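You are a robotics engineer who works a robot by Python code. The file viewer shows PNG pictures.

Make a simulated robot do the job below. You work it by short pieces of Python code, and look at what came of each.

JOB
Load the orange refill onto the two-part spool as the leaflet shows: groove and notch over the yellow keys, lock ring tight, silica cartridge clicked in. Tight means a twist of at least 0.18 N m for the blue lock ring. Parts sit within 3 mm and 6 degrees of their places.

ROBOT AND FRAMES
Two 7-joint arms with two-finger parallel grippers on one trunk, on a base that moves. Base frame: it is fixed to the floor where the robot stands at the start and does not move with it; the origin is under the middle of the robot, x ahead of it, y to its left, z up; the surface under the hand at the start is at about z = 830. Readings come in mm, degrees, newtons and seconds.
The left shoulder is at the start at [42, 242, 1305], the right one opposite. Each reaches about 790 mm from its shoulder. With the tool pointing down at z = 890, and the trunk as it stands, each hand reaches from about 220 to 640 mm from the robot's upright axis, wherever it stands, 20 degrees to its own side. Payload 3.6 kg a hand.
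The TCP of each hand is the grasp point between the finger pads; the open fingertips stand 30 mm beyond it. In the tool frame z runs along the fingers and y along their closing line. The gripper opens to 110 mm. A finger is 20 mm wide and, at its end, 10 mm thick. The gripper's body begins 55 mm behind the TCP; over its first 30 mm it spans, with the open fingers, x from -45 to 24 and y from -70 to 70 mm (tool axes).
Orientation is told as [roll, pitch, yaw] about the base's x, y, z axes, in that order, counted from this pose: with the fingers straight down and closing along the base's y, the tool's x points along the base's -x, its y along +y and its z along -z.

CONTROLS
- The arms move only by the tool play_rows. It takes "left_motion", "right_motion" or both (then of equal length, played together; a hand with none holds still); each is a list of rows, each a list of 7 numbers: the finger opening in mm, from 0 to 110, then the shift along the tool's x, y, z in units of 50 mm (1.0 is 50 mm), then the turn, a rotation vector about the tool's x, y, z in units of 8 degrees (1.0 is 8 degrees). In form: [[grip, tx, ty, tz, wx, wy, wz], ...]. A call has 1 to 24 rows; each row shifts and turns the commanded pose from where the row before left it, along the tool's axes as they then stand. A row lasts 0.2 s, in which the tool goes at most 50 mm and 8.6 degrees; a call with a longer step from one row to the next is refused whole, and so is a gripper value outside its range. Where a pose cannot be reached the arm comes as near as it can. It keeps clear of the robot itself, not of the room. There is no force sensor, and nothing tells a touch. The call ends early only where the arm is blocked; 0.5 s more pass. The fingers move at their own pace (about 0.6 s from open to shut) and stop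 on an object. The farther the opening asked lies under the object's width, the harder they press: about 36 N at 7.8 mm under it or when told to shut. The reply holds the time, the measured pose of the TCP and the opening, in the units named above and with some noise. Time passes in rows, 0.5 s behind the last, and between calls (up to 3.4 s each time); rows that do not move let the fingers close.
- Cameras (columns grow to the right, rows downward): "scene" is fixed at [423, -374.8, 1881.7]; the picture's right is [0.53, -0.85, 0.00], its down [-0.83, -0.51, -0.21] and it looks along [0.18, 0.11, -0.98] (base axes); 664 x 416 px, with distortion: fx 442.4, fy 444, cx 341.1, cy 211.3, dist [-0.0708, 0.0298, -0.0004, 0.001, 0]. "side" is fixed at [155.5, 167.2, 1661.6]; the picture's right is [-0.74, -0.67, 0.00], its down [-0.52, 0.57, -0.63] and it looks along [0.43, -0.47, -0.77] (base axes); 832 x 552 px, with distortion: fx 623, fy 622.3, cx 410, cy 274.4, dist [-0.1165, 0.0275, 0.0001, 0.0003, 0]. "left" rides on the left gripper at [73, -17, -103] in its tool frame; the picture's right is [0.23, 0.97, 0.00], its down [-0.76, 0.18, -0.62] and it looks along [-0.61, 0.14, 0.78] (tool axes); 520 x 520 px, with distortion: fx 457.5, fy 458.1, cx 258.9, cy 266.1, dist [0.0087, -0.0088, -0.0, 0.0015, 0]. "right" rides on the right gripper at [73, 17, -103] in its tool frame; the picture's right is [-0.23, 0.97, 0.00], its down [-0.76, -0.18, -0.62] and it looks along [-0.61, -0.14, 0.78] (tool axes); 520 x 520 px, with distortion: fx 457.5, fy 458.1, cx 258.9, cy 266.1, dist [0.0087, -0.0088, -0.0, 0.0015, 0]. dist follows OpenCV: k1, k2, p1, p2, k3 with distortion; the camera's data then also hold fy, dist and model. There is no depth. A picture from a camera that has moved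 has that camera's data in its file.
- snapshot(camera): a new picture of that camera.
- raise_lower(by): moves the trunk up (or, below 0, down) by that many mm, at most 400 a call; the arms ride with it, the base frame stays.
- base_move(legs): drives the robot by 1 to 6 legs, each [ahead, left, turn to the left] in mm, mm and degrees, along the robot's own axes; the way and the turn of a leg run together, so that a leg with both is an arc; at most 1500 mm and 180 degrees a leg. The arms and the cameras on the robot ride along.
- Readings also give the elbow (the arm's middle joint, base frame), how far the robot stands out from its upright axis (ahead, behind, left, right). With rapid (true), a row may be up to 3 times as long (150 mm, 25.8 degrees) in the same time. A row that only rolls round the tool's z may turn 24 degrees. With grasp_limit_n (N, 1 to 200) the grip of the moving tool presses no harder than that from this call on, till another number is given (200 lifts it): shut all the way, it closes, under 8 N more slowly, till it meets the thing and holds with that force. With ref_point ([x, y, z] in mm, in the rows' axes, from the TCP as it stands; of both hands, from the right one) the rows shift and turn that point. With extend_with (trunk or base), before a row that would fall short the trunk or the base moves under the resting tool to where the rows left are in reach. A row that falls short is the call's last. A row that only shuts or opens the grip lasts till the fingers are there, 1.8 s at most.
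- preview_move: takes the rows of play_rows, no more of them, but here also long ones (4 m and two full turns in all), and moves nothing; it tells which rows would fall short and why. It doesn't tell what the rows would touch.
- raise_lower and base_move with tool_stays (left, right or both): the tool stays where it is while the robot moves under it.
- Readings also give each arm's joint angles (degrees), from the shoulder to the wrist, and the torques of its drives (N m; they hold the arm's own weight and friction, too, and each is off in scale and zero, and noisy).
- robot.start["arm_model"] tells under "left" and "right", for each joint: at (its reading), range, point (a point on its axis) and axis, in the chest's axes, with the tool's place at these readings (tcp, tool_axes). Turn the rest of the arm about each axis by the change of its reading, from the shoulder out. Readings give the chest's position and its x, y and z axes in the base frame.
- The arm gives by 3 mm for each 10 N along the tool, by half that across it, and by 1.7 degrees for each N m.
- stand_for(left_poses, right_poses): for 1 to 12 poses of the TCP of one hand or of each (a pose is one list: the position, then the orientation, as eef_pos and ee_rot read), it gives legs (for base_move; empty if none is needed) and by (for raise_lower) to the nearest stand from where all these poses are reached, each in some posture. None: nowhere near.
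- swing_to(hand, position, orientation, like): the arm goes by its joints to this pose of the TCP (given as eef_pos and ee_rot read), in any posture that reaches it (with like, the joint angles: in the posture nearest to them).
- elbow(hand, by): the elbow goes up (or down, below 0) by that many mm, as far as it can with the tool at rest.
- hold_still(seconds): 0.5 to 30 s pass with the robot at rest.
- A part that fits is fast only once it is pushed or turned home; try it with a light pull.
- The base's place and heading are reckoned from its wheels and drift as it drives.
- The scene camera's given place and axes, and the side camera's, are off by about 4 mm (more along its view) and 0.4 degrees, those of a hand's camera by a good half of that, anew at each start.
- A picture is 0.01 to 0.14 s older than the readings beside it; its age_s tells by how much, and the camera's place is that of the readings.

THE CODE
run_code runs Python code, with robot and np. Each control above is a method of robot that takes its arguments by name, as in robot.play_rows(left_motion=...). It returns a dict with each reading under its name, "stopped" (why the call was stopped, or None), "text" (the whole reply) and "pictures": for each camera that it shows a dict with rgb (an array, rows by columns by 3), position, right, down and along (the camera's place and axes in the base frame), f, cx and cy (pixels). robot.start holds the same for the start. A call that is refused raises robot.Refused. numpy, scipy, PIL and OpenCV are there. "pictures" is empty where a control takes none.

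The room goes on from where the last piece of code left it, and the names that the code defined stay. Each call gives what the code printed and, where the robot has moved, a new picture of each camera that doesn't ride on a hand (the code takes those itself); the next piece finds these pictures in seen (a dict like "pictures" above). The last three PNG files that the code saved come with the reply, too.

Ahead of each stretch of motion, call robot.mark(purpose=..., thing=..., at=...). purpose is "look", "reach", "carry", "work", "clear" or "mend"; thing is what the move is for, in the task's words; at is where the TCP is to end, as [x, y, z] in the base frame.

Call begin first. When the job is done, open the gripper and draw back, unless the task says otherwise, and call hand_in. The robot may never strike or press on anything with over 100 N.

Request:
begin()

```text
The code runs in /workdir/runs/start0.
t: 0.0
left_eef_pos: [469.9, 51.3, 1279.8]
left_ee_rot: [0.1, 0.0, 0.2]
left_width: 110.0
left_joint angles: [118.1, 15.7, -94.8, 80.6, 152.7, -117.9, 104.8]
left_joint torques: [16.23, 2.99, 9.1, -1.36, 0.01, 0.23, -0.19]
left_elbow: [321.2, 299.9, 1432.6]
right_eef_pos: [431.4, -374.1, 1130.2]
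right_ee_rot: [0.0, 0.0, -0.1]
right_width: 110.0
right_joint angles: [68.3, -23.5, 55.2, 105.6, 34.4, 163.5, 35.8]
right_joint torques: [14.22, -0.11, -5.58, 2.31, 0.11, 0.11, 0.04]
right_elbow: [315.3, -140.7, 1194.0]
trunk travel left (down, up): [-419.0, 344.0]
robot x, y, heading: [-1.5, -0.7, -0.0]
stands out: [524.0, 283.0, 363.0, 444.0]
chest position: [22.2, 0.0, 1305.6]
chest axes: [[0.998, 0.0, -0.0624], [0.0, 1.0, 0.0], [0.0624, 0.0, 0.998]]
at 0 s; pictures: scene, side
```

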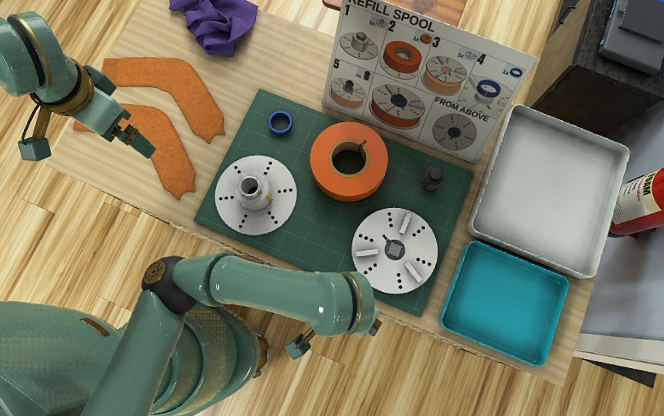

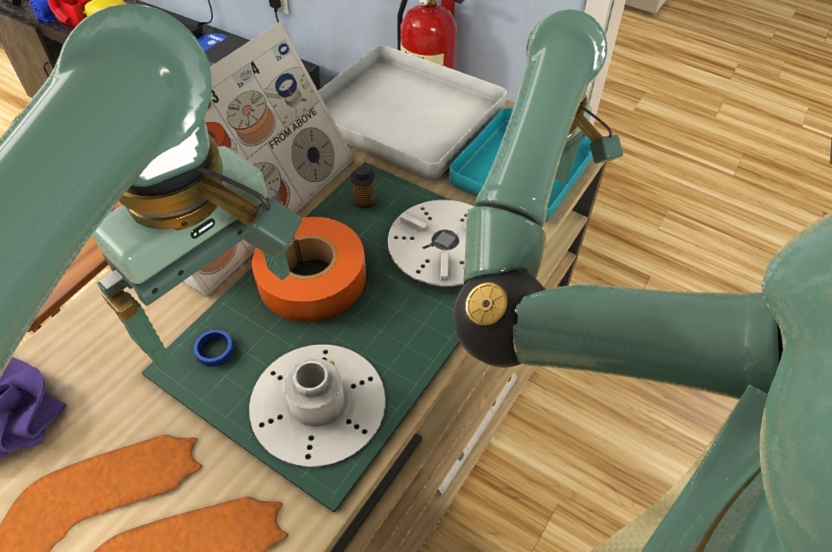

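```python
from PIL import Image
import cv2, json
print(robot.start.keys())
print(robot.start['arm_model'])
for k,v in robot.start['pictures'].items():
    print(k, {a:b for a,b in v.items() if a!='rgb'})
P = robot.start['pictures']
def crop(img, box, s, name):
    im = Image.fromarray(img).crop(box)
    im = im.resize((int(im.width*s), int(im.height*s)), Image.BICUBIC)
    im.save(name)
crop(P['scene']['rgb'], (310,0,545,175), 5, 'a.png')
l = robot.snapshot(camera='left'); r = robot.snapshot(camera='right')
print(l.keys(), l['text'])
Image.fromarray(l['pictures']['left']['rgb']).resize((1040,1040), Image.BICUBIC).save('b.png')
Image.fromarray(r['pictures']['right']['rgb']).resize((1040,1040), Image.BICUBIC).save('c.png')
```

```text
dict_keys(['stopped', 'text', 't', 'left_eef_pos', 'left_ee_rot', 'left_width', 'left_joint angles', 'left_joint torques', 'left_elbow', 'right_eef_pos', 'right_ee_rot', 'right_width', 'right_joint angles', 'right_joint torques', 'right_elbow', 'trunk travel left (down, up)', 'robot x, y, heading', 'stands out', 'chest position', 'chest axes', 'pictures', 'arm_model'])
{'left': {'at': [118.09, 15.68, -94.8, 80.57, 152.71, -117.91, 104.85], 'range': [[-66.0, 170.0], [-23.0, 147.0], [-147.0, 147.0], [2.0, 144.0], [-164.0, 164.0], [-164.0, 164.0], [-172.0, 172.0]], 'point': [[19.3, 173.7, 0.2], [19.3, 241.8, 0.2], [98.8, 267.1, 42.7], [292.3, 298.1, 143.3], [353.4, 227.3, 167.8], [434.2, 50.6, 192.7], [437.6, 50.6, 137.8]], 'axis': [[0.0, -1.0, 0.0], [-0.4712, 0.0, 0.882], [-0.8492, -0.2703, -0.4537], [0.4497, 0.0805, -0.8896], [-0.4123, 0.9022, -0.1268], [-0.8668, 0.221, 0.4469], [-0.0624, 0.0, 0.9981]], 'slides': [False, False, False, False, False, False, False], 'tcp': [446.1, 50.6, 3.0], 'tool_axes': [[-0.9981, -0.001, -0.0624], [-0.001, 1.0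, -0.0001], [0.0624, 0.0, -0.9981]]}, 'right': {'at': [68.32, -23.48, 55.16, 105.62, 34.37, 163.45, 35.81], 'range': [[-66.0, 170.0], [-23.0, 147.0], [-147.0, 147.0], [2.0, 144.0], [-164.0, 164.0], [-164.0, 164.0], [-172.0, 172.0]], 'point': [[19.3, -173.6, 0.2], [19.3, -241.7, 0.2], [99.1, -204.4, -31.4], [300.3, -139.3, -93.4], [352.8, -210.7, -54.9], [404.9, -373.7, 40.4], [408.4, -373.7, -14.5]], 'axis': [[0.0, -1.0, 0.0], [-0.369, 0.0, -0.9294], [0.8524, 0.3985, -0.3384], [-0.0913, -0.524, -0.8468], [0.2662, -0.8323, 0.4863], [0.5369, -0.7023, -0.4674], [0.0628, 0.0, -0.998]], 'slides': [False, False, False, False, False, False, False], 'tcp': [416.9, -373.7, -149.3], 'tool_axes': [[-0.998, 0.0002, -0.0628], [0.0001, 1.0, 0.0], [0.0628, 0.0, -0.998]]}}
scene {'position': array([ 423. , -374.8, 1881.7]), 'right': array([ 0.5262, -0.8504,  0.    ]), 'down': array([-0.831 , -0.5142, -0.2121]), 'along': array([ 0.1803,  0.1116, -0.9773]), 'f': 442.4, 'cx': 341.1, 'cy': 211.3, 'fy': 444.0, 'dist': array([-0.0708,  0.0298, -0.0004,  0.001 ,  0.    ]), 'model': 'radial', 'age_s': 0.075}
right {'position': array([ 357.2, -356.3, 1234.2]), 'right': array([2.258e-01, 9.742e-01, 1.000e-04]), 'down': array([ 0.7623, -0.1768,  0.6226]), 'along': array([ 0.6066, -0.1404, -0.7826]), 'f': 457.5, 'cx': 258.9, 'cy': 266.1, 'fy': 458.1, 'dist': array([ 0.0087, -0.0088, -0.    ,  0.0015,  0.    ]), 'model': 'radial', 'age_s': 0.094}
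left {'position': array([ 396.4,   34.1, 1383.2]), 'right': array([-0.2286,  0.9735, -0.001 ]), 'down': array([0.762 , 0.1795, 0.6221]), 'along': array([ 0.6059,  0.1415, -0.7829]), 'f': 457.5, 'cx': 258.9, 'cy': 266.1, 'fy': 458.1, 'dist': array([ 0.0087, -0.0088, -0.    ,  0.0015,  0.    ]), 'model': 'radial', 'age_s': 0.071}
side {'position': array([ 155.5,  167.2, 1661.6]), 'right': array([-0.7389, -0.6738,  0.    ]), 'down': array([-0.5218,  0.5722, -0.6327]), 'along': array([ 0.4263, -0.4675, -0.7744]), 'f': 623.0, 'cx': 410.0, 'cy': 274.4, 'fy': 622.3, 'dist': array([-1.165e-01,  2.750e-02,  1.000e-04,  3.000e-04,  0.000e+00]), 'model': 'radial', 'age_s': 0.09}
dict_keys(['stopped', 'text', 'taken', 'pictures']) taken
at 0 s; pictures: a.png, b.png, c.png
```

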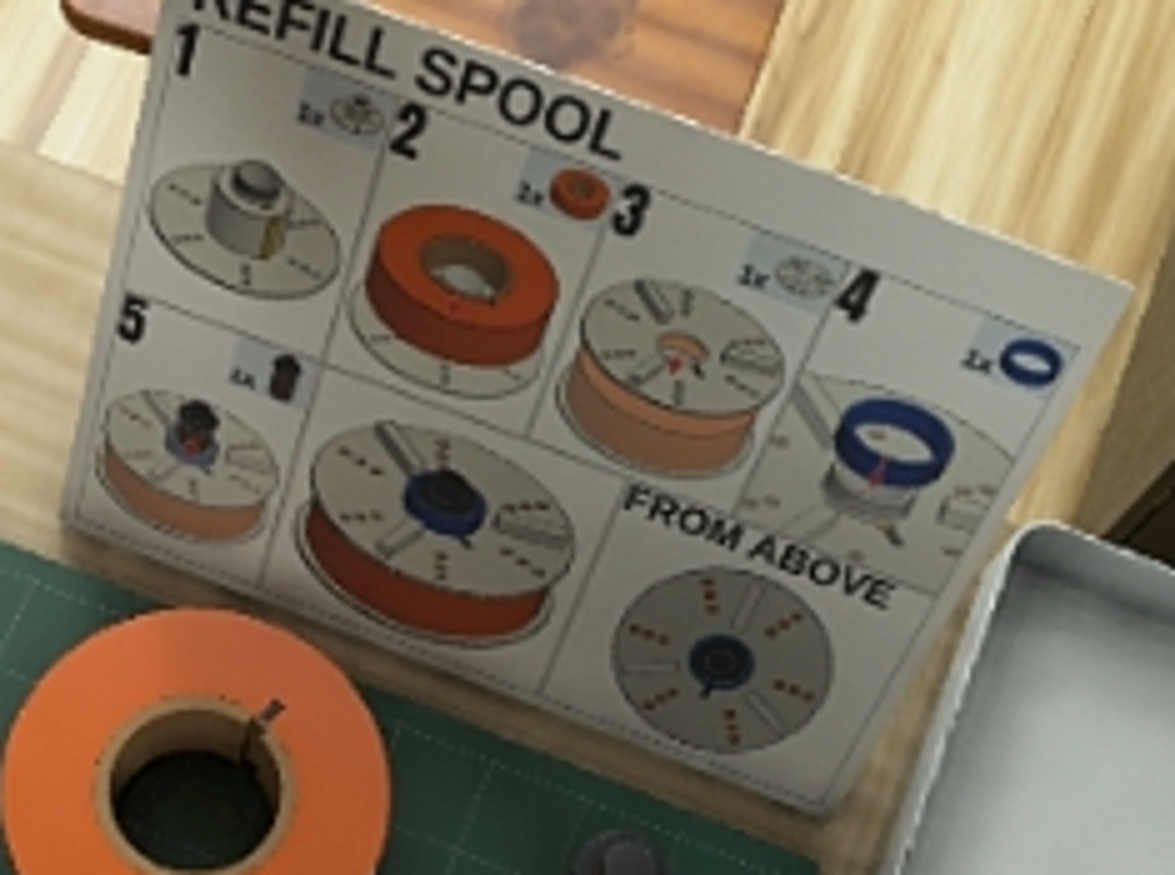

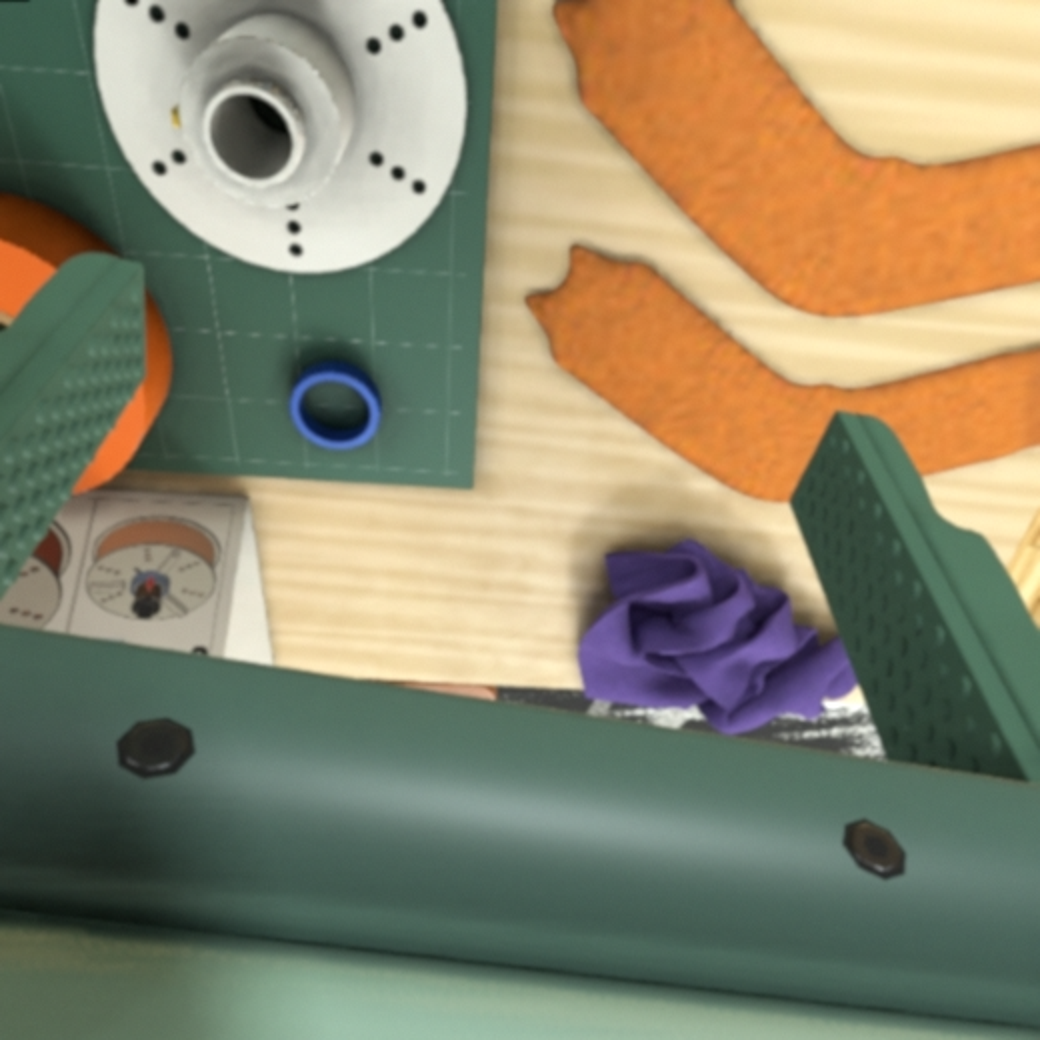

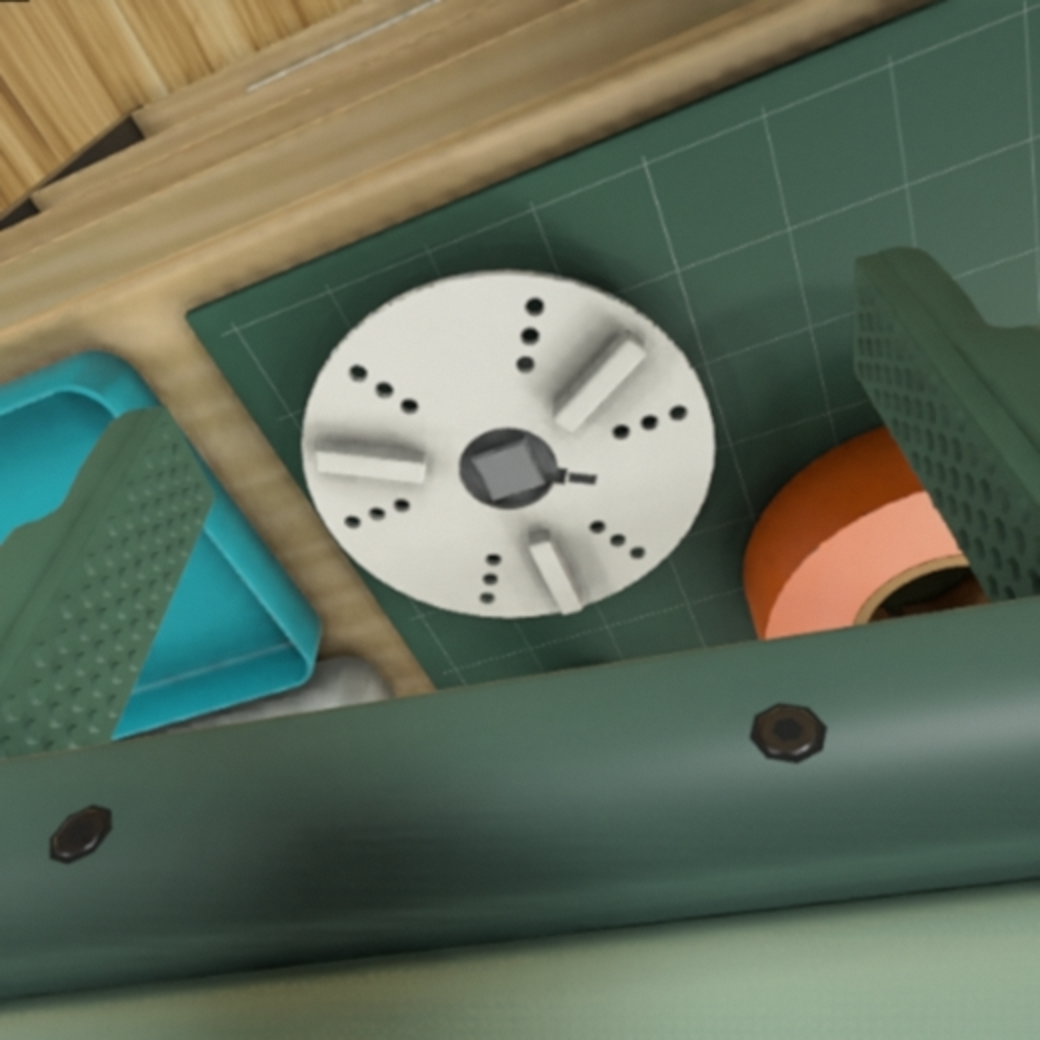

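```python
def snap(cam, n=6):
    ps=[robot.snapshot(camera=cam)['pictures'][cam] for i in range(n)]
    d=dict(ps[-1]); d['rgb']=np.clip(np.mean([p['rgb'].astype(float) for p in ps],0)+0.5,0,255).astype(np.uint8)
    for k in ['position','right','down','along']:
        d[k]=np.mean([p[k] for p in ps],0)
    return d
S0={c:snap(c,10) for c in ['scene','side','left','right']}
for c in S0: print(c, S0[c]['position'], S0[c]['along'])
def crop(img, box, s, name):
    im = Image.fromarray(img).crop(box)
    im = im.resize((int(im.width*s), int(im.height*s)), Image.LANCZOS)
    im.save(name)
crop(S0['scene']['rgb'], (200,90,470,310), 5, 'a.png')
crop(S0['side']['rgb'], (180,140,490,480), 4, 'b.png')
crop(S0['side']['rgb'], (190,20,370,230), 6, 'c.png')
```

```text
scene [ 423.  -374.8 1881.7] [ 0.1803  0.1116 -0.9773]
side [ 155.5  167.2 1661.6] [ 0.4263 -0.4675 -0.7744]
left [ 396.4   34.1 1383.2] [ 0.6059  0.1415 -0.7829]
right [ 357.2 -356.3 1234.2] [ 0.6066 -0.1404 -0.7826]
at 0 s; pictures: a.png, b.png, c.png
```

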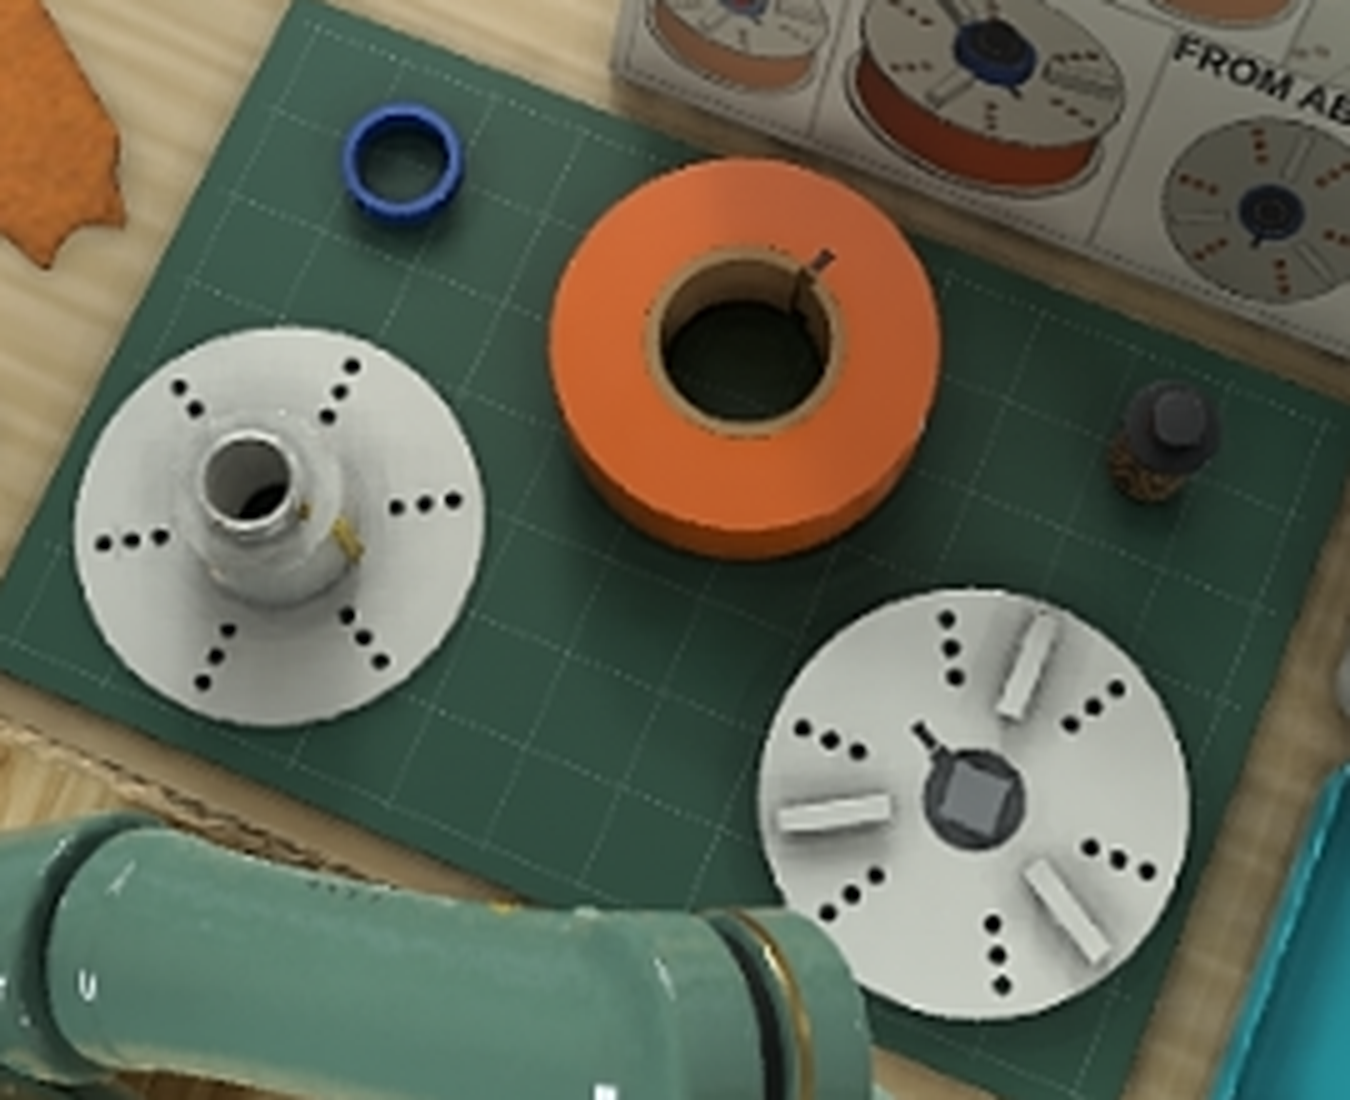

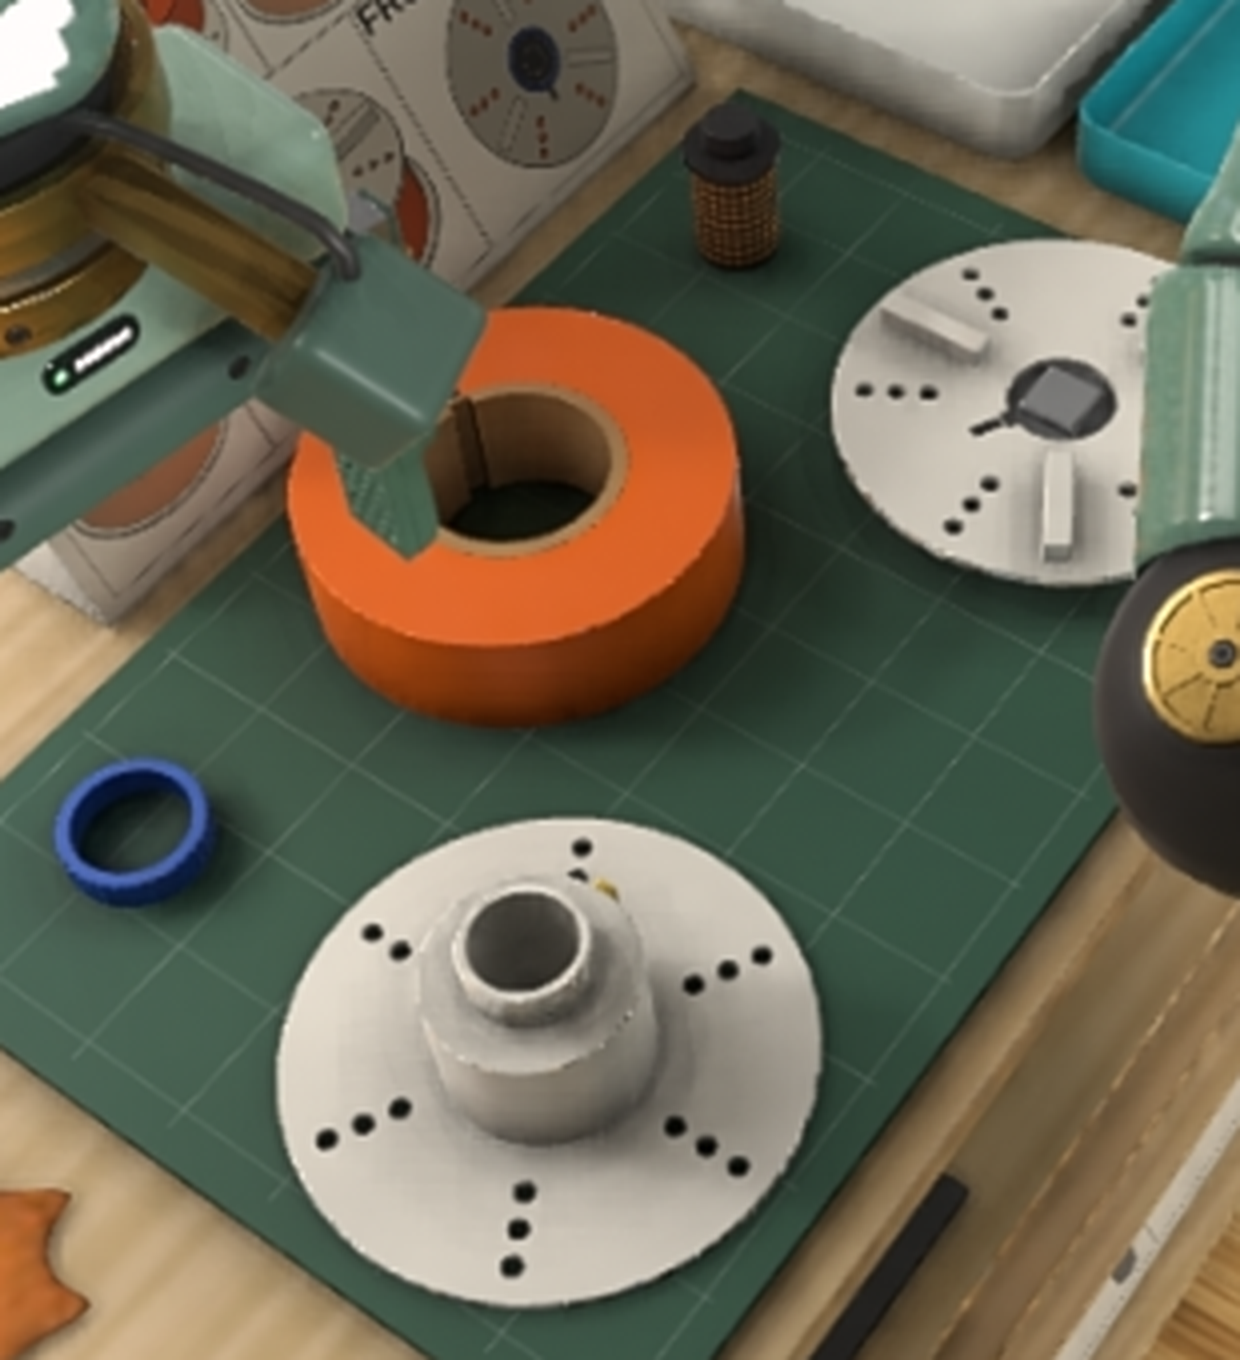

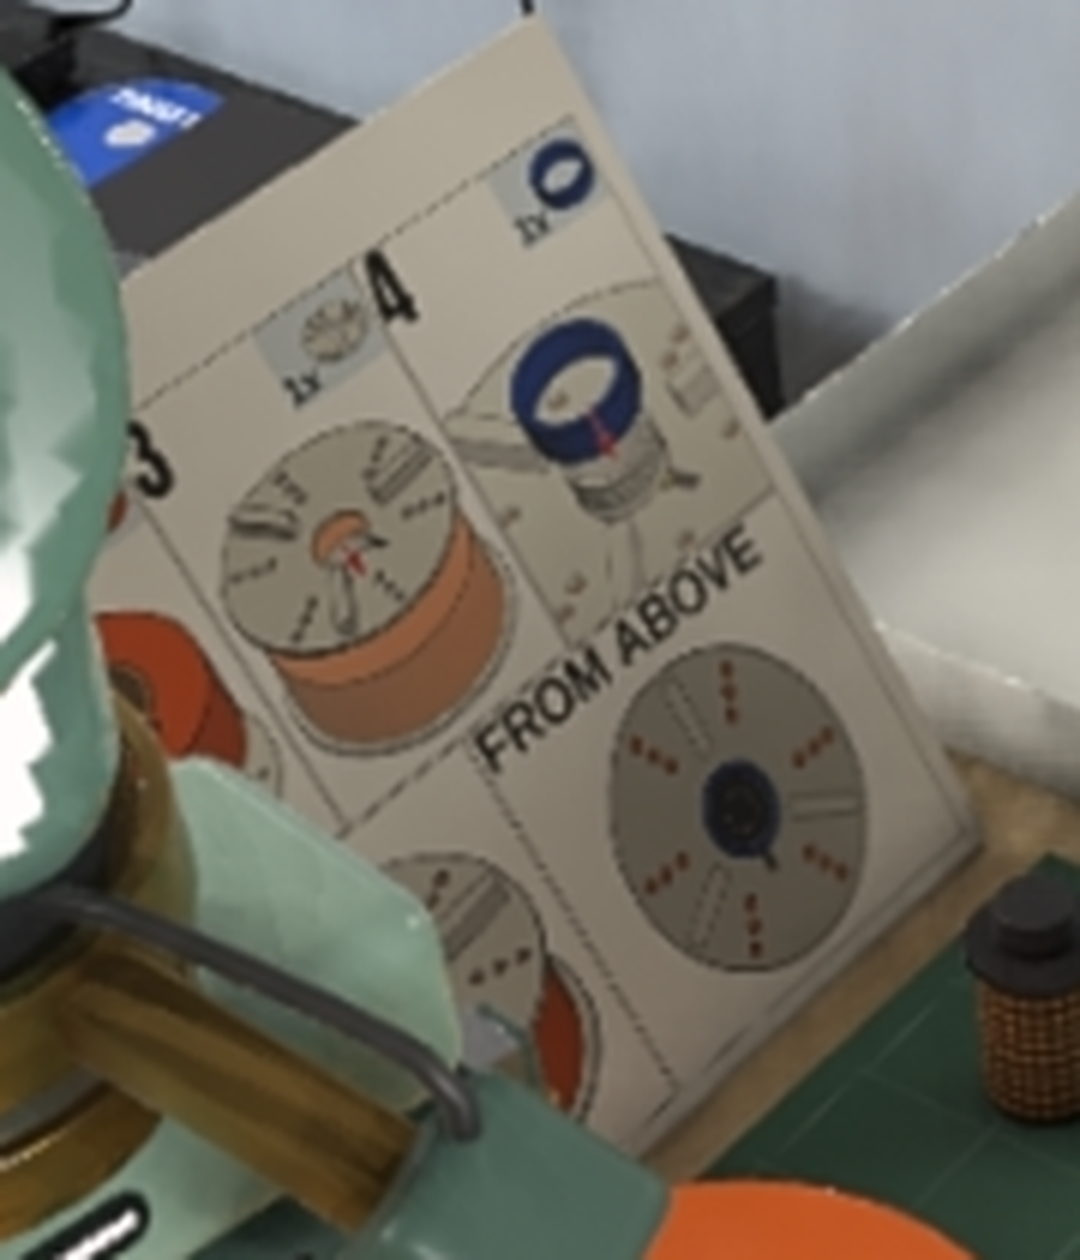

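```python
from scipy.spatial.transform import Rotation as Rot
from scipy.optimize import least_squares
def camR(c):
    M=np.array([c['right'],c['down'],c['along']],float)
    u,s,vt=np.linalg.svd(M); return u@vt
def Kd(c):
    return np.array([[c['f'],0,c['cx']],[0,c.get('fy',c['f']),c['cy']],[0,0,1.]]), np.array(c.get('dist',np.zeros(5)),float)
def proj(c,X):
    X=np.atleast_2d(np.array(X,float)); K,d=Kd(c)
    Y=(X-c['position'])@camR(c).T
    x=Y[:,0]/Y[:,2]; y=Y[:,1]/Y[:,2]; r2=x*x+y*y
    k=1+d[0]*r2+d[1]*r2**2+d[4]*r2**3
    xd=x*k+2*d[2]*x*y+d[3]*(r2+2*x*x); yd=y*k+d[2]*(r2+2*y*y)+2*d[3]*x*y
    return np.stack([K[0,0]*xd+K[0,2],K[1,1]*yd+K[1,2]],1)
def ray(c,uv):
    K,d=Kd(c); uv=np.atleast_2d(np.array(uv,float))
    n=cv2.undistortPointsIter(uv.reshape(-1,1,2),K,d,None,None,(cv2.TERM_CRITERIA_COUNT|cv2.TERM_CRITERIA_EPS,50,1e-10)).reshape(-1,2)
    v=np.c_[n,np.ones(len(n))]@camR(c)
    return v/np.linalg.norm(v,axis=1,keepdims=True)
def onz(c,uv,z):
    v=ray(c,uv); t=(z-c['position'][2])/v[:,2]
    return c['position']+v*t[:,None]
def tri(obs):
    A=np.zeros((3,3)); b=np.zeros(3)
    for c,uv in obs:
        v=ray(c,uv)[0]; M=np.eye(3)-np.outer(v,v); A+=M; b+=M@c['position']
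    X=np.linalg.solve(A,b)
    return X,[np.round(proj(c,X)[0]-uv,2) for c,uv in obs]
def cp(p,box,s): return (np.array(p,float)+0.5)/s-0.5+np.array(box[:2])
np.set_printoptions(precision=2,suppress=True,linewidth=160)
A=lambda p:cp(p,(200,90),5); B=lambda p:cp(p,(180,140),4); H=lambda p:cp(p,(0,0),2)
sc,sd,lc,rc=S0['scene'],S0['side'],S0['left'],S0['right']
print('hub top',tri([(sc,A((246,477))),(sd,B((522,942))),(lc,H((251,133)))]))
print('ring top',tri([(sc,A((402,159))),(sd,B((132,821))),(lc,H((336,410)))]))
print('refill top',tri([(sc,A((745,341))),(sd,B((515,468)))]))
print('cart top',tri([(sc,A((1181,412))),(sd,B((729,122)))]))
print('peg top',tri([(sc,A((975,798))),(sd,B((1060,396))),(rc,H((507,470)))]))
print('hole',tri([(sc,A((452,499))),(sd,B((582,847)))]))
print('hole2',tri([(sc,A((103,543))),(sd,B((511,1266))),(lc,H((419,19)))]))
print('hole up',tri([(sc,A((802,727))),(sd,B((953,526))),(rc,H((678,412)))]))
print('mat corner',tri([(sc,(260,89.3)),(sd,(142.5,373.5)),(lc,H((473,488)))]))
def topview(c,cx,cy,z,half=120,s=4):
    # picture with up=+x, left=+y
    n=int(2*half*s); u,v=np.meshgrid(np.arange(n),np.arange(n))
    X=np.stack([cx+half-(v+.5)/s, cy+half-(u+.5)/s, np.full(u.shape,z,float)],-1).reshape(-1,3)
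    p=proj(c,X).reshape(n,n,2).astype(np.float32)
    return cv2.remap(c['rgb'],p[...,0],p[...,1],cv2.INTER_CUBIC)
```

```text
hub top (array([542.07, -58.27, 927.19]), [array([ 0.34, -0.21]), array([ 1.17, -1.96]), array([ 3.75, -0.97])])
ring top (array([725.49,  -9.96, 862.31]), [array([ 0.16, -0.35]), array([ 1.01, -0.97]), array([ 1.66, -0.55])])
refill top (array([ 722.5 , -210.05,  898.3 ]), [array([-0.01, -0.18]), array([0.25, 0.08])])
cart top (array([ 790.72, -400.56,  919.93]), [array([-0.  ,  0.31]), array([-0.37, -0.13])])
peg top (array([ 600.97, -413.63,  868.01]), [array([ 1.46, -0.01]), array([ 1.36, -0.46]), array([ 4.76, -1.81])])
hole (array([ 595.17, -122.94,  849.29]), [array([-0.  , -0.37]), array([0.56, 0.17])])
hole2 (array([489.41,   7.35, 851.19]), [array([ 0.78, -0.7 ]), array([ 1.42, -2.04]), array([ 4.17, -2.29])])
hole up (array([ 588.19, -329.07,  865.42]), [array([ 1.77, -0.07]), array([ 0.97, -0.34]), array([ 4.93, -2.6 ])])
mat corner (array([780.13,  92.24, 840.35]), [array([ 0.16, -0.81]), array([ 0.98, -1.42]), array([ 1.64, -1.66])])
at 0 s; pictures: none, as the robot has not moved
```

```python
from scipy import ndimage as ndi
def blobs(c, box=None, thr=0.5, amin=2, amax=150, k=13):
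    g=c['rgb'].astype(float).mean(2)
    bg=cv2.morphologyEx(g,cv2.MORPH_CLOSE,cv2.getStructuringElement(cv2.MORPH_ELLIPSE,(k,k)))
    d=(bg-g)/np.maximum(bg,1)
    m=(d>thr)&(bg>120)
    lab,n=ndi.label(m); out=[]
    for i in range(1,n+1):
        mm=lab==i; a=mm.sum()
        if a<amin or a>amax: continue
        ys,xs=np.nonzero(mm)
        if box and not(box[0]<xs.mean()<box[2] and box[1]<ys.mean()<box[3]): continue
        md=ndi.binary_dilation(mm,iterations=2); w=np.clip(d-0.15,0,None)*md
        yy,xx=np.nonzero(md); ww=w[yy,xx]
        out.append([(xx*ww).sum()/ww.sum(),(yy*ww).sum()/ww.sum(),a])
    return np.array(out)
def holes_near(c,cen,z,**kw):
    b=blobs(c,**kw)
    X=onz(c,b[:,:2],z); d=X[:,:2]-cen; r=np.hypot(*d.T); a=np.degrees(np.arctan2(d[:,1],d[:,0]))
    k=(r>40)&(r<100)
    return b[k],r[k],a[k],X[k]
for nm,cen,z,cams in [('base',np.array([542,-58]),845,['scene','side','left']),('up',np.array([601,-413]),862,['scene','side','right'])]:
    for cn in cams:
        b,r,a,X=holes_near(S0[cn],cen,z)
        o=np.argsort(a)
        print(nm,cn); print(np.c_[b,r,a,X[:,:2]][o])
```

```text
base scene
[[ 240.11  226.      8.     86.1  -172.04  456.73  -69.92]
 [ 242.72  220.79    8.     72.21 -171.95  470.5   -68.11]
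 [ 268.94  212.61    8.     56.98 -112.33  520.35 -110.7 ]
 [ 272.21  217.05    7.     70.59 -112.07  515.47 -123.41]
 [ 275.62  221.77    9.     84.9  -111.98  510.22 -136.73]
 [ 284.5   190.35    8.     69.97  -50.94  586.09 -112.33]
 [ 290.17  189.6     7.     83.85  -50.87  594.92 -123.04]
 [ 278.83  191.01    7.     56.14  -50.82  577.47 -101.52]
 [ 269.9   162.78    7.     84.93   10.1   625.61  -43.1 ]
 [ 267.53  167.92    6.     70.68   10.2   611.56  -45.48]
 [ 265.03  172.88    8.     56.82   10.85  597.81  -47.31]
 [ 235.36  166.99    6.     87.     69.96  571.81   23.73]
 [ 238.62  171.38    8.     72.78   70.08  566.79   10.43]
 [ 231.59  196.87    9.     59.49  128.73  504.78  -11.59]
 [ 220.26  198.25    8.     87.28  128.75  487.37   10.07]
 [ 225.84  197.62    6.     73.61  128.86  495.82   -0.68]]
base side
[[ 348.84  421.62    5.     56.1  -171.62  486.5   -66.18]
 [ 356.16  426.16   21.     68.99 -171.42  473.78  -68.29]
 [ 364.13  431.16   20.     82.94 -171.34  460.    -70.5 ]
 [ 370.01  378.48   16.     83.89 -109.68  513.75 -136.99]
 [ 361.54  382.13   17.     70.02 -109.45  518.68 -124.02]
 [ 352.91  385.81   19.     56.01 -109.06  523.71 -110.94]
 [ 324.22  358.27    8.     74.41  -49.58  590.24 -114.65]
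 [ 325.03  351.55   16.     86.53  -49.48  598.23 -123.78]
 [ 272.68  372.76   16.     88.02    9.1   628.91  -44.07]
 [ 279.65  377.3    16.     74.05    9.19  615.1   -46.17]
 [ 279.56  416.7    20.     59.3    66.79  565.37   -3.5 ]
 [ 270.39  420.64   22.     73.34   67.29  570.32    9.65]
 [ 261.25  424.44   20.     87.19   67.51  575.35   22.56]
 [ 310.7   437.64   19.     56.8   126.45  508.26  -12.31]
 [ 309.19  446.89   22.     70.75  126.95  499.47   -1.46]
 [ 307.56  456.2    24.     84.58  127.17  490.9     9.4 ]]
base left
[[  78.02    6.5    40.     74.44 -105.56  522.04 -129.72]
 [  65.46    0.68   10.     87.22 -104.91  519.56 -142.28]
 [  90.87   15.     36.     60.56 -104.32  527.02 -116.67]
 [  79.29   83.6    27.     92.61  -50.16  601.33 -129.1 ]
 [  88.95   78.03   24.     78.74  -50.07  592.54 -118.38]
 [ 146.28  103.06    5.     64.28    4.61  606.07  -52.84]
 [ 146.49  113.16   23.     76.29    4.78  618.02  -51.64]
 [ 147.43  124.48   21.     90.04    5.45  631.63  -49.45]
 [ 187.72   79.05   28.     55.32   61.91  568.05   -9.2 ]
 [ 198.51   86.12   27.     69.21   63.41  572.98    3.89]
 [ 208.96   92.98   24.     82.94   64.39  577.84   16.79]
 [ 186.34   22.52   35.     50.16  127.8   511.26  -18.36]
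 [ 197.75   15.95   38.     64.14  128.13  502.4    -7.55]
 [ 209.33    9.38   38.     78.06  128.28  493.64    3.28]]
up scene
[[ 398.09  274.35    9.     57.6  -143.77  554.53 -447.04]
 [ 399.04  280.55    9.     71.79 -143.2   543.52 -456.01]
 [ 399.97  286.6     9.     85.58 -142.81  532.83 -464.73]
 [ 417.63  259.08    9.     55.44  -82.28  608.45 -467.94]
 [ 423.21  261.44   11.     69.32  -82.12  610.5  -481.66]
 [ 428.94  263.79    9.     83.46  -81.91  612.75 -495.63]
 [ 422.84  227.29    8.     83.48  -19.93  679.48 -441.46]
 [ 418.23  230.9     9.     69.44  -19.76  666.35 -436.47]
 [ 413.64  234.39    9.     55.67  -19.3   653.54 -431.4 ]
 [ 388.89  213.41    8.     86.     40.79  666.12 -356.82]
 [ 389.73  219.21    8.     72.03   41.21  655.19 -365.54]
 [ 390.6   224.99    9.     58.17   41.77  644.39 -374.25]
 [ 360.09  235.2     9.     88.35   99.68  586.15 -325.91]
 [ 365.56  237.58   11.     74.48  100.01  588.05 -339.65]
 [ 371.11  239.86    9.     60.56  100.21  590.27 -353.4 ]
 [ 363.34  256.82   16.     76.76  134.67  547.03 -358.41]
 [ 371.87  255.71    6.     56.99  136.62  559.58 -373.86]
 [ 374.68  264.59    8.     60.16  157.39  545.47 -389.87]
 [ 369.85  268.42    9.     74.38  157.82  532.12 -384.92]
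 [ 365.14  272.14    9.     88.2   158.1   519.16 -380.11]]
up side
[[ 461.75  219.65    5.     59.58  -78.77  612.6  -471.44]
 [ 465.24  214.96    3.     73.3   -78.64  615.44 -484.86]
 [ 429.45  218.04    8.     61.19  -21.55  657.91 -435.48]
 [ 425.83  213.07    8.     75.22  -21.45  671.   -440.51]
 [ 422.19  208.23    6.     89.17  -21.27  684.09 -445.35]
 [ 411.64  237.88   10.     59.26   35.95  648.97 -378.2 ]
 [ 403.53  237.52    7.     73.42   36.53  660.   -369.3 ]
 [ 395.57  237.11   10.     87.33   36.82  670.91 -360.67]
 [ 426.98  260.62    9.     56.29   96.37  594.76 -357.05]
 [ 422.4   265.72   10.     70.02   96.56  593.   -343.43]
 [ 417.88  271.29   10.     84.35   97.15  590.5  -329.3 ]
 [ 461.4   262.23    8.     55.05  159.25  549.53 -393.49]]
up right
[[ 178.7   185.9    37.     87.12 -136.16  538.17 -473.34]
 [ 191.73  194.25   38.     73.1  -135.24  549.1  -464.47]
 [ 204.26  202.44   38.     59.23 -133.76  560.04 -455.78]
 [ 175.86  260.34   27.     93.44  -78.89  619.   -504.69]
 [ 188.14  256.14   27.     79.21  -78.57  616.69 -490.64]
 [ 200.44  252.     27.     65.2   -78.06  614.49 -476.79]
 [ 246.31  279.16   22.     64.9   -24.74  659.94 -440.16]
 [ 244.68  288.98   22.     78.9   -24.12  673.01 -445.24]
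 [ 243.12  298.47   18.     92.92  -23.68  686.09 -450.32]
 [ 298.24  262.91   26.     58.36   31.46  650.78 -382.54]
 [ 308.39  269.5    23.     72.37   32.86  661.79 -373.73]
 [ 318.29  275.89   24.     86.35   33.82  672.74 -364.94]
 [ 310.07  215.34   38.     51.65   95.04  596.46 -361.55]
 [ 324.2   210.69   37.     65.63   95.79  594.38 -347.7 ]
 [ 338.6   205.89   41.     79.68   96.32  592.22 -333.8 ]
 [ 266.92  152.75   55.     80.1   161.81  524.91 -387.99]
 [ 264.56  167.45   51.     66.09  162.4   538.   -393.02]
 [ 262.19  181.59   40.     52.03  163.41  551.13 -398.15]]
at 0 s; pictures: none, as the robot has not moved
```

```python
def ee_R(rpy):
    return Rot.from_euler('xyz',rpy,degrees=True).as_matrix()@np.diag([-1.,1,-1])
def R_ee(R):
    return Rot.from_matrix(R@np.diag([-1.,1,-1])).as_euler('xyz',degrees=True)
def corr(c,e):
    # e: 3 shift (cam axes, mm), 3 rot (cam axes, deg)
    R=camR(c); d=dict(c)
    d['position']=c['position']+e[:3]@R
    R2=Rot.from_rotvec(np.radians(e[3:])).as_matrix().T@R
    d['right'],d['down'],d['along']=R2
    return d
OBS=[]  # (camname, pic, objname, ring idx, spoke idx, uv)
def add_holes(cn,pic,obj,cen,z,a0,amin=7,cc=None,**kw):
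    b,r,a,X=holes_near(cc or pic,cen,z,**kw); n=0
    med=np.median(b[:,2])
    for bi,ri,ai in zip(b,r,a):
        k=np.round((ai-a0)/60); 
        if abs(ai-a0-60*k)>6 or bi[2]<0.55*med or min(bi[:2])<4: continue
        j=int(np.round((ri-57)/14))
        if j<0 or j>2 or abs(ri-57-14*j)>5: continue
        OBS.append((cn,pic,obj,j,int(k)%6,bi[:2])); n+=1
    return n
for cn,cen in [('scene',(541.3,-56.5)),('side',(544.5,-57.3)),('left',(547.5,-62.7))]:
    print(add_holes(cn,S0[cn],'base',np.array(cen),845,9))
for cn,cen in [('scene',(599.4,-410.8)),('side',(603,-413)),('right',(605.5,-419.2))]:
    print(add_holes(cn,S0[cn],'up',np.array(cen),862,38.5))
PTS=[]  # free points: list of [(camname,pic,uv),...]
PTS.append([('scene',sc,A((246,477))),('side',sd,B((522,942))),('left',lc,H((251,133)))])
PTS.append([('scene',sc,A((402,159))),('side',sd,B((132,821))),('left',lc,H((336,410)))])
PTS.append([('scene',sc,A((1181,412))),('side',sd,B((729,122)))])
PTS.append([('scene',sc,np.array((260,89.3))),('side',sd,np.array((142.5,373.5))),('left',lc,H((473,488)))])
CN=['scene','side','left','right']
OBJ={'base':[543,-58,845,9],'up':[602,-413,862,38.5]}
def BA(verbose=True,extra=None):
    names=list(OBJ)
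    x0=np.r_[np.zeros(24),[57,71,85],np.ravel([OBJ[n] for n in names]),np.ravel([tri([(p,uv) for cn,p,uv in o])[0] for o in PTS])]
    sig=np.r_[[4,4,6,.4,.4,.4]*2,[2.3,2.3,3.3,.23,.23,.23]*2]
    groups={}
    for o in OBS: groups.setdefault((o[0],id(o[1]),o[2]),[]).append(o)
    def f(x):
        E={cn:x[6*i:6*i+6] for i,cn in enumerate(CN)}; rr=x[24:27]
        O={n:x[27+4*i:31+4*i] for i,n in enumerate(names)}; Q=x[27+4*len(names):].reshape(-1,3)
        res=[x[:24]/sig]
        for (cn,_,on),g in groups.items():
            c=corr(g[0][1],E[cn]); o=O[on]
            j=np.array([q[3] for q in g]); k=np.array([q[4] for q in g]); uv=np.array([q[5] for q in g])
            a=np.radians(o[3]+60*k)
            X=np.c_[o[0]+rr[j]*np.cos(a),o[1]+rr[j]*np.sin(a),np.full(len(j),o[2])]
            res.append(((proj(c,X)-uv)/0.25).ravel())
        for q,o in zip(Q,PTS):
            for cn,p,uv in o: res.append((proj(corr(p,E[cn]),q)[0]-uv)/0.5)
        if extra: res.append(extra(E,O,Q))
        return np.concatenate(res)
    s=least_squares(f,x0,loss='soft_l1',f_scale=2.0)
    x=s.x; cov=np.linalg.inv(s.jac.T@s.jac); sd_=np.sqrt(np.diag(cov))
    E={cn:x[6*i:6*i+6] for i,cn in enumerate(CN)}
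    O={n:x[27+4*i:31+4*i] for i,n in enumerate(names)}; Q=x[27+4*len(names):].reshape(-1,3)
    if verbose:
        print('rms',np.sqrt(np.mean(s.fun[24:]**2)))
        for i,cn in enumerate(CN): print(cn,E[cn],sd_[6*i:6*i+6])
        print('radii',x[24:27],sd_[24:27])
        for i,n in enumerate(names): print(n,O[n],sd_[27+4*i:31+4*i])
        print(Q)
    return E,O,Q,x[24:27]
E,O,Q,RR=BA()
```

```text
16
14
12
18
11
18
rms 0.37387015152008063
scene [ 1.99  1.68  0.    0.13  0.36 -0.02] [3.3  3.2  3.56 0.18 0.19 0.15]
side [ 2.83 -2.53  2.56  0.05 -0.04 -0.12] [2.71 2.7  3.4  0.14 0.15 0.15]
left [ 1.55  0.25  0.3   0.15 -0.12  0.12] [2.02 1.81 2.2  0.16 0.17 0.15]
right [ 0.6   0.    0.39  0.02  0.08 -0.04] [1.97 1.81 2.41 0.12 0.14 0.13]
radii [57.86 71.83 85.79] [0.38 0.47 0.55]
base [546.72 -62.8  841.76   8.99] [2.43 1.95 4.19 0.15]
up [ 604.08 -417.52  864.32   38.94] [2.68 2.38 4.   0.15]
[[ 545.43  -62.51  918.93]
 [ 732.14  -13.42  852.08]
 [ 796.64 -408.24  915.35]
 [ 787.83   90.2   830.06]]
at 0 s; pictures: none, as the robot has not moved
```

```python
C={cn:corr(S0[cn],E[cn]) for cn in CN}
def circ(cx,cy,z,r,n=90,a0=0,a1=360):
    a=np.radians(np.linspace(a0,a1,n)); return np.c_[cx+r*np.cos(a),cy+r*np.sin(a),np.full(n,z)]
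def overlay(c,box,s,curves,name=None,col=None):
    im=np.array(Image.fromarray(c['rgb']).crop(box).resize((int((box[2]-box[0])*s),int((box[3]-box[1])*s)),Image.BICUBIC))
    cols=[(255,0,0),(0,255,0),(0,128,255),(255,255,0),(255,0,255),(0,255,255)]
    for i,X in enumerate(curves):
        p=(proj(c,X)-box[:2]+0.5)*s-0.5
        for q in p: cv2.circle(im,(int(round(q[0]*16)),int(round(q[1]*16))),16,cols[i%6],-1,cv2.LINE_AA,4)
    if name: Image.fromarray(im).save(name)
    return im
def edge_pts(c,X,Xo,w=3.0,sign=0,ch=None):
    # search strongest edge along image normal (direction of projection of Xo-X)
    p=proj(c,X); t=np.gradient(p,axis=0); t/=np.linalg.norm(t,axis=1,keepdims=True); n=np.c_[t[:,1],-t[:,0]]
    n*=np.sign(np.sum(n*(proj(c,Xo)-p),1))[:,None]
    ss=np.arange(-w,w+.01,0.1); img=c['rgb'].astype(float)
    out=[];st=[]
    Pp=p[:,None,:]+ss[None,:,None]*n[:,None,:]
    V=np.stack([ndi.map_coordinates(img[...,k],[Pp[...,1],Pp[...,0]],order=3,mode='nearest') for k in range(3)],-1)
    G=np.gradient(ndi.gaussian_filter1d(V,4,axis=1,mode='nearest'),axis=1)*10
    g=np.linalg.norm(G,axis=2) if ch is None else G@np.array(ch,float)
    i=g.argmax(1); ok=(i>2)&(i<len(ss)-3)
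    return Pp[np.arange(len(p)),i],g.max(1)*ok
def fit_circle(cams,init,fix=(),w=3.0,minst=8,ch=None,iters=3,verbose=True):
    # cams: list of (cam,a0,a1); init [cx,cy,z,r]
    x=np.array(init,float); free=[i for i in range(4) if i not in fix]
    for it in range(iters):
        data=[]
        for c,a0,a1 in cams:
            n=max(8,int((a1-a0)/4))
            uv,st=edge_pts(c,circ(*x,n,a0,a1),circ(*x[:3],x[3]+2,n,a0,a1),w if it==0 else max(1.5,w/2),ch=ch)
            k=st>minst
            if k.sum(): data.append((c,uv[k]))
        def f(y):
            z=x.copy(); z[free]=y
            return np.concatenate([np.hypot(*(onz(c,uv,z[2])[:,:2]-z[:2]).T)-z[3] for c,uv in data])
        s=least_squares(f,x[free],loss='cauchy',f_scale=0.4); x[free]=s.x
    if verbose: print(x,'mad',np.median(np.abs(s.fun)).round(2),'n',[len(d[1]) for d in data])
    return x
print('base flange'); fb=fit_circle([(C['scene'],0,360),(C['side'],-90,40),(C['left'],-80,110)],[546.7,-62.8,841.8,100])
print('up flange'); fu=fit_circle([(C['scene'],-140,120),(C['side'],-50,80),(C['right'],-100,100)],[604,-417.5,864.3,100])
x=tri([(C['scene'],A((745,341))),(C['side'],B((515,468)))])[0]; print(x)
print('refill top'); fr=fit_circle([(C['scene'],0,360),(C['side'],-270,-20)],[*x,91])
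print('refill core out'); fc=fit_circle([(C['scene'],0,360),(C['side'],-250,-20)],[*fr[:3],46],w=2)
print('refill core in'); fi=fit_circle([(C['scene'],0,360),(C['side'],-250,-20)],[*fr[:3],40],w=2)
print('neck in'); fn=fit_circle([(C['scene'],0,360),(C['side'],0,360),(C['left'],0,360)],[545.4,-62.5,919,19],w=2)
print('up hole'); fh=fit_circle([(C['scene'],0,360),(C['side'],0,360),(C['right'],0,360)],[604,-417.5,864.3,23],w=2)
Image.fromarray(np.hstack([topview(C['scene'],546.7,-62.8,890,110,3),topview(C['left'],546.7,-62.8,890,110,3)])).save('a.png')
Image.fromarray(np.hstack([topview(C['scene'],*fr[:3],110,3),topview(C['side'],*fr[:3],110,3)])).save('b.png')
Image.fromarray(np.hstack([topview(C['scene'],*fu[:3],110,3),topview(C['right'],*fu[:3],110,3)])).save('c.png')
```

```text
base flange
[546.9  -62.76 841.44  99.78] mad 0.19 n [90, 32, 47]
up flange
[ 604.12 -417.57  864.19   99.86] mad 0.2 n [65, 32, 50]
[ 728.33 -216.52  893.23]
refill top
[ 728.94 -215.98  893.83   91.65] mad 0.23 n [90, 58]
refill core out
[ 733.58 -217.65  885.34   44.22] mad 0.6 n [89, 57]
refill core in
[ 728.78 -215.99  894.61   40.55] mad 0.21 n [87, 57]
neck in
[546.81 -62.71 918.19  19.57] mad 0.17 n [90, 90, 90]
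up hole
[ 604.08 -417.56  864.66   23.91] mad 0.2 n [89, 90, 90]
at 0 s; pictures: a.png, b.png, c.png
```

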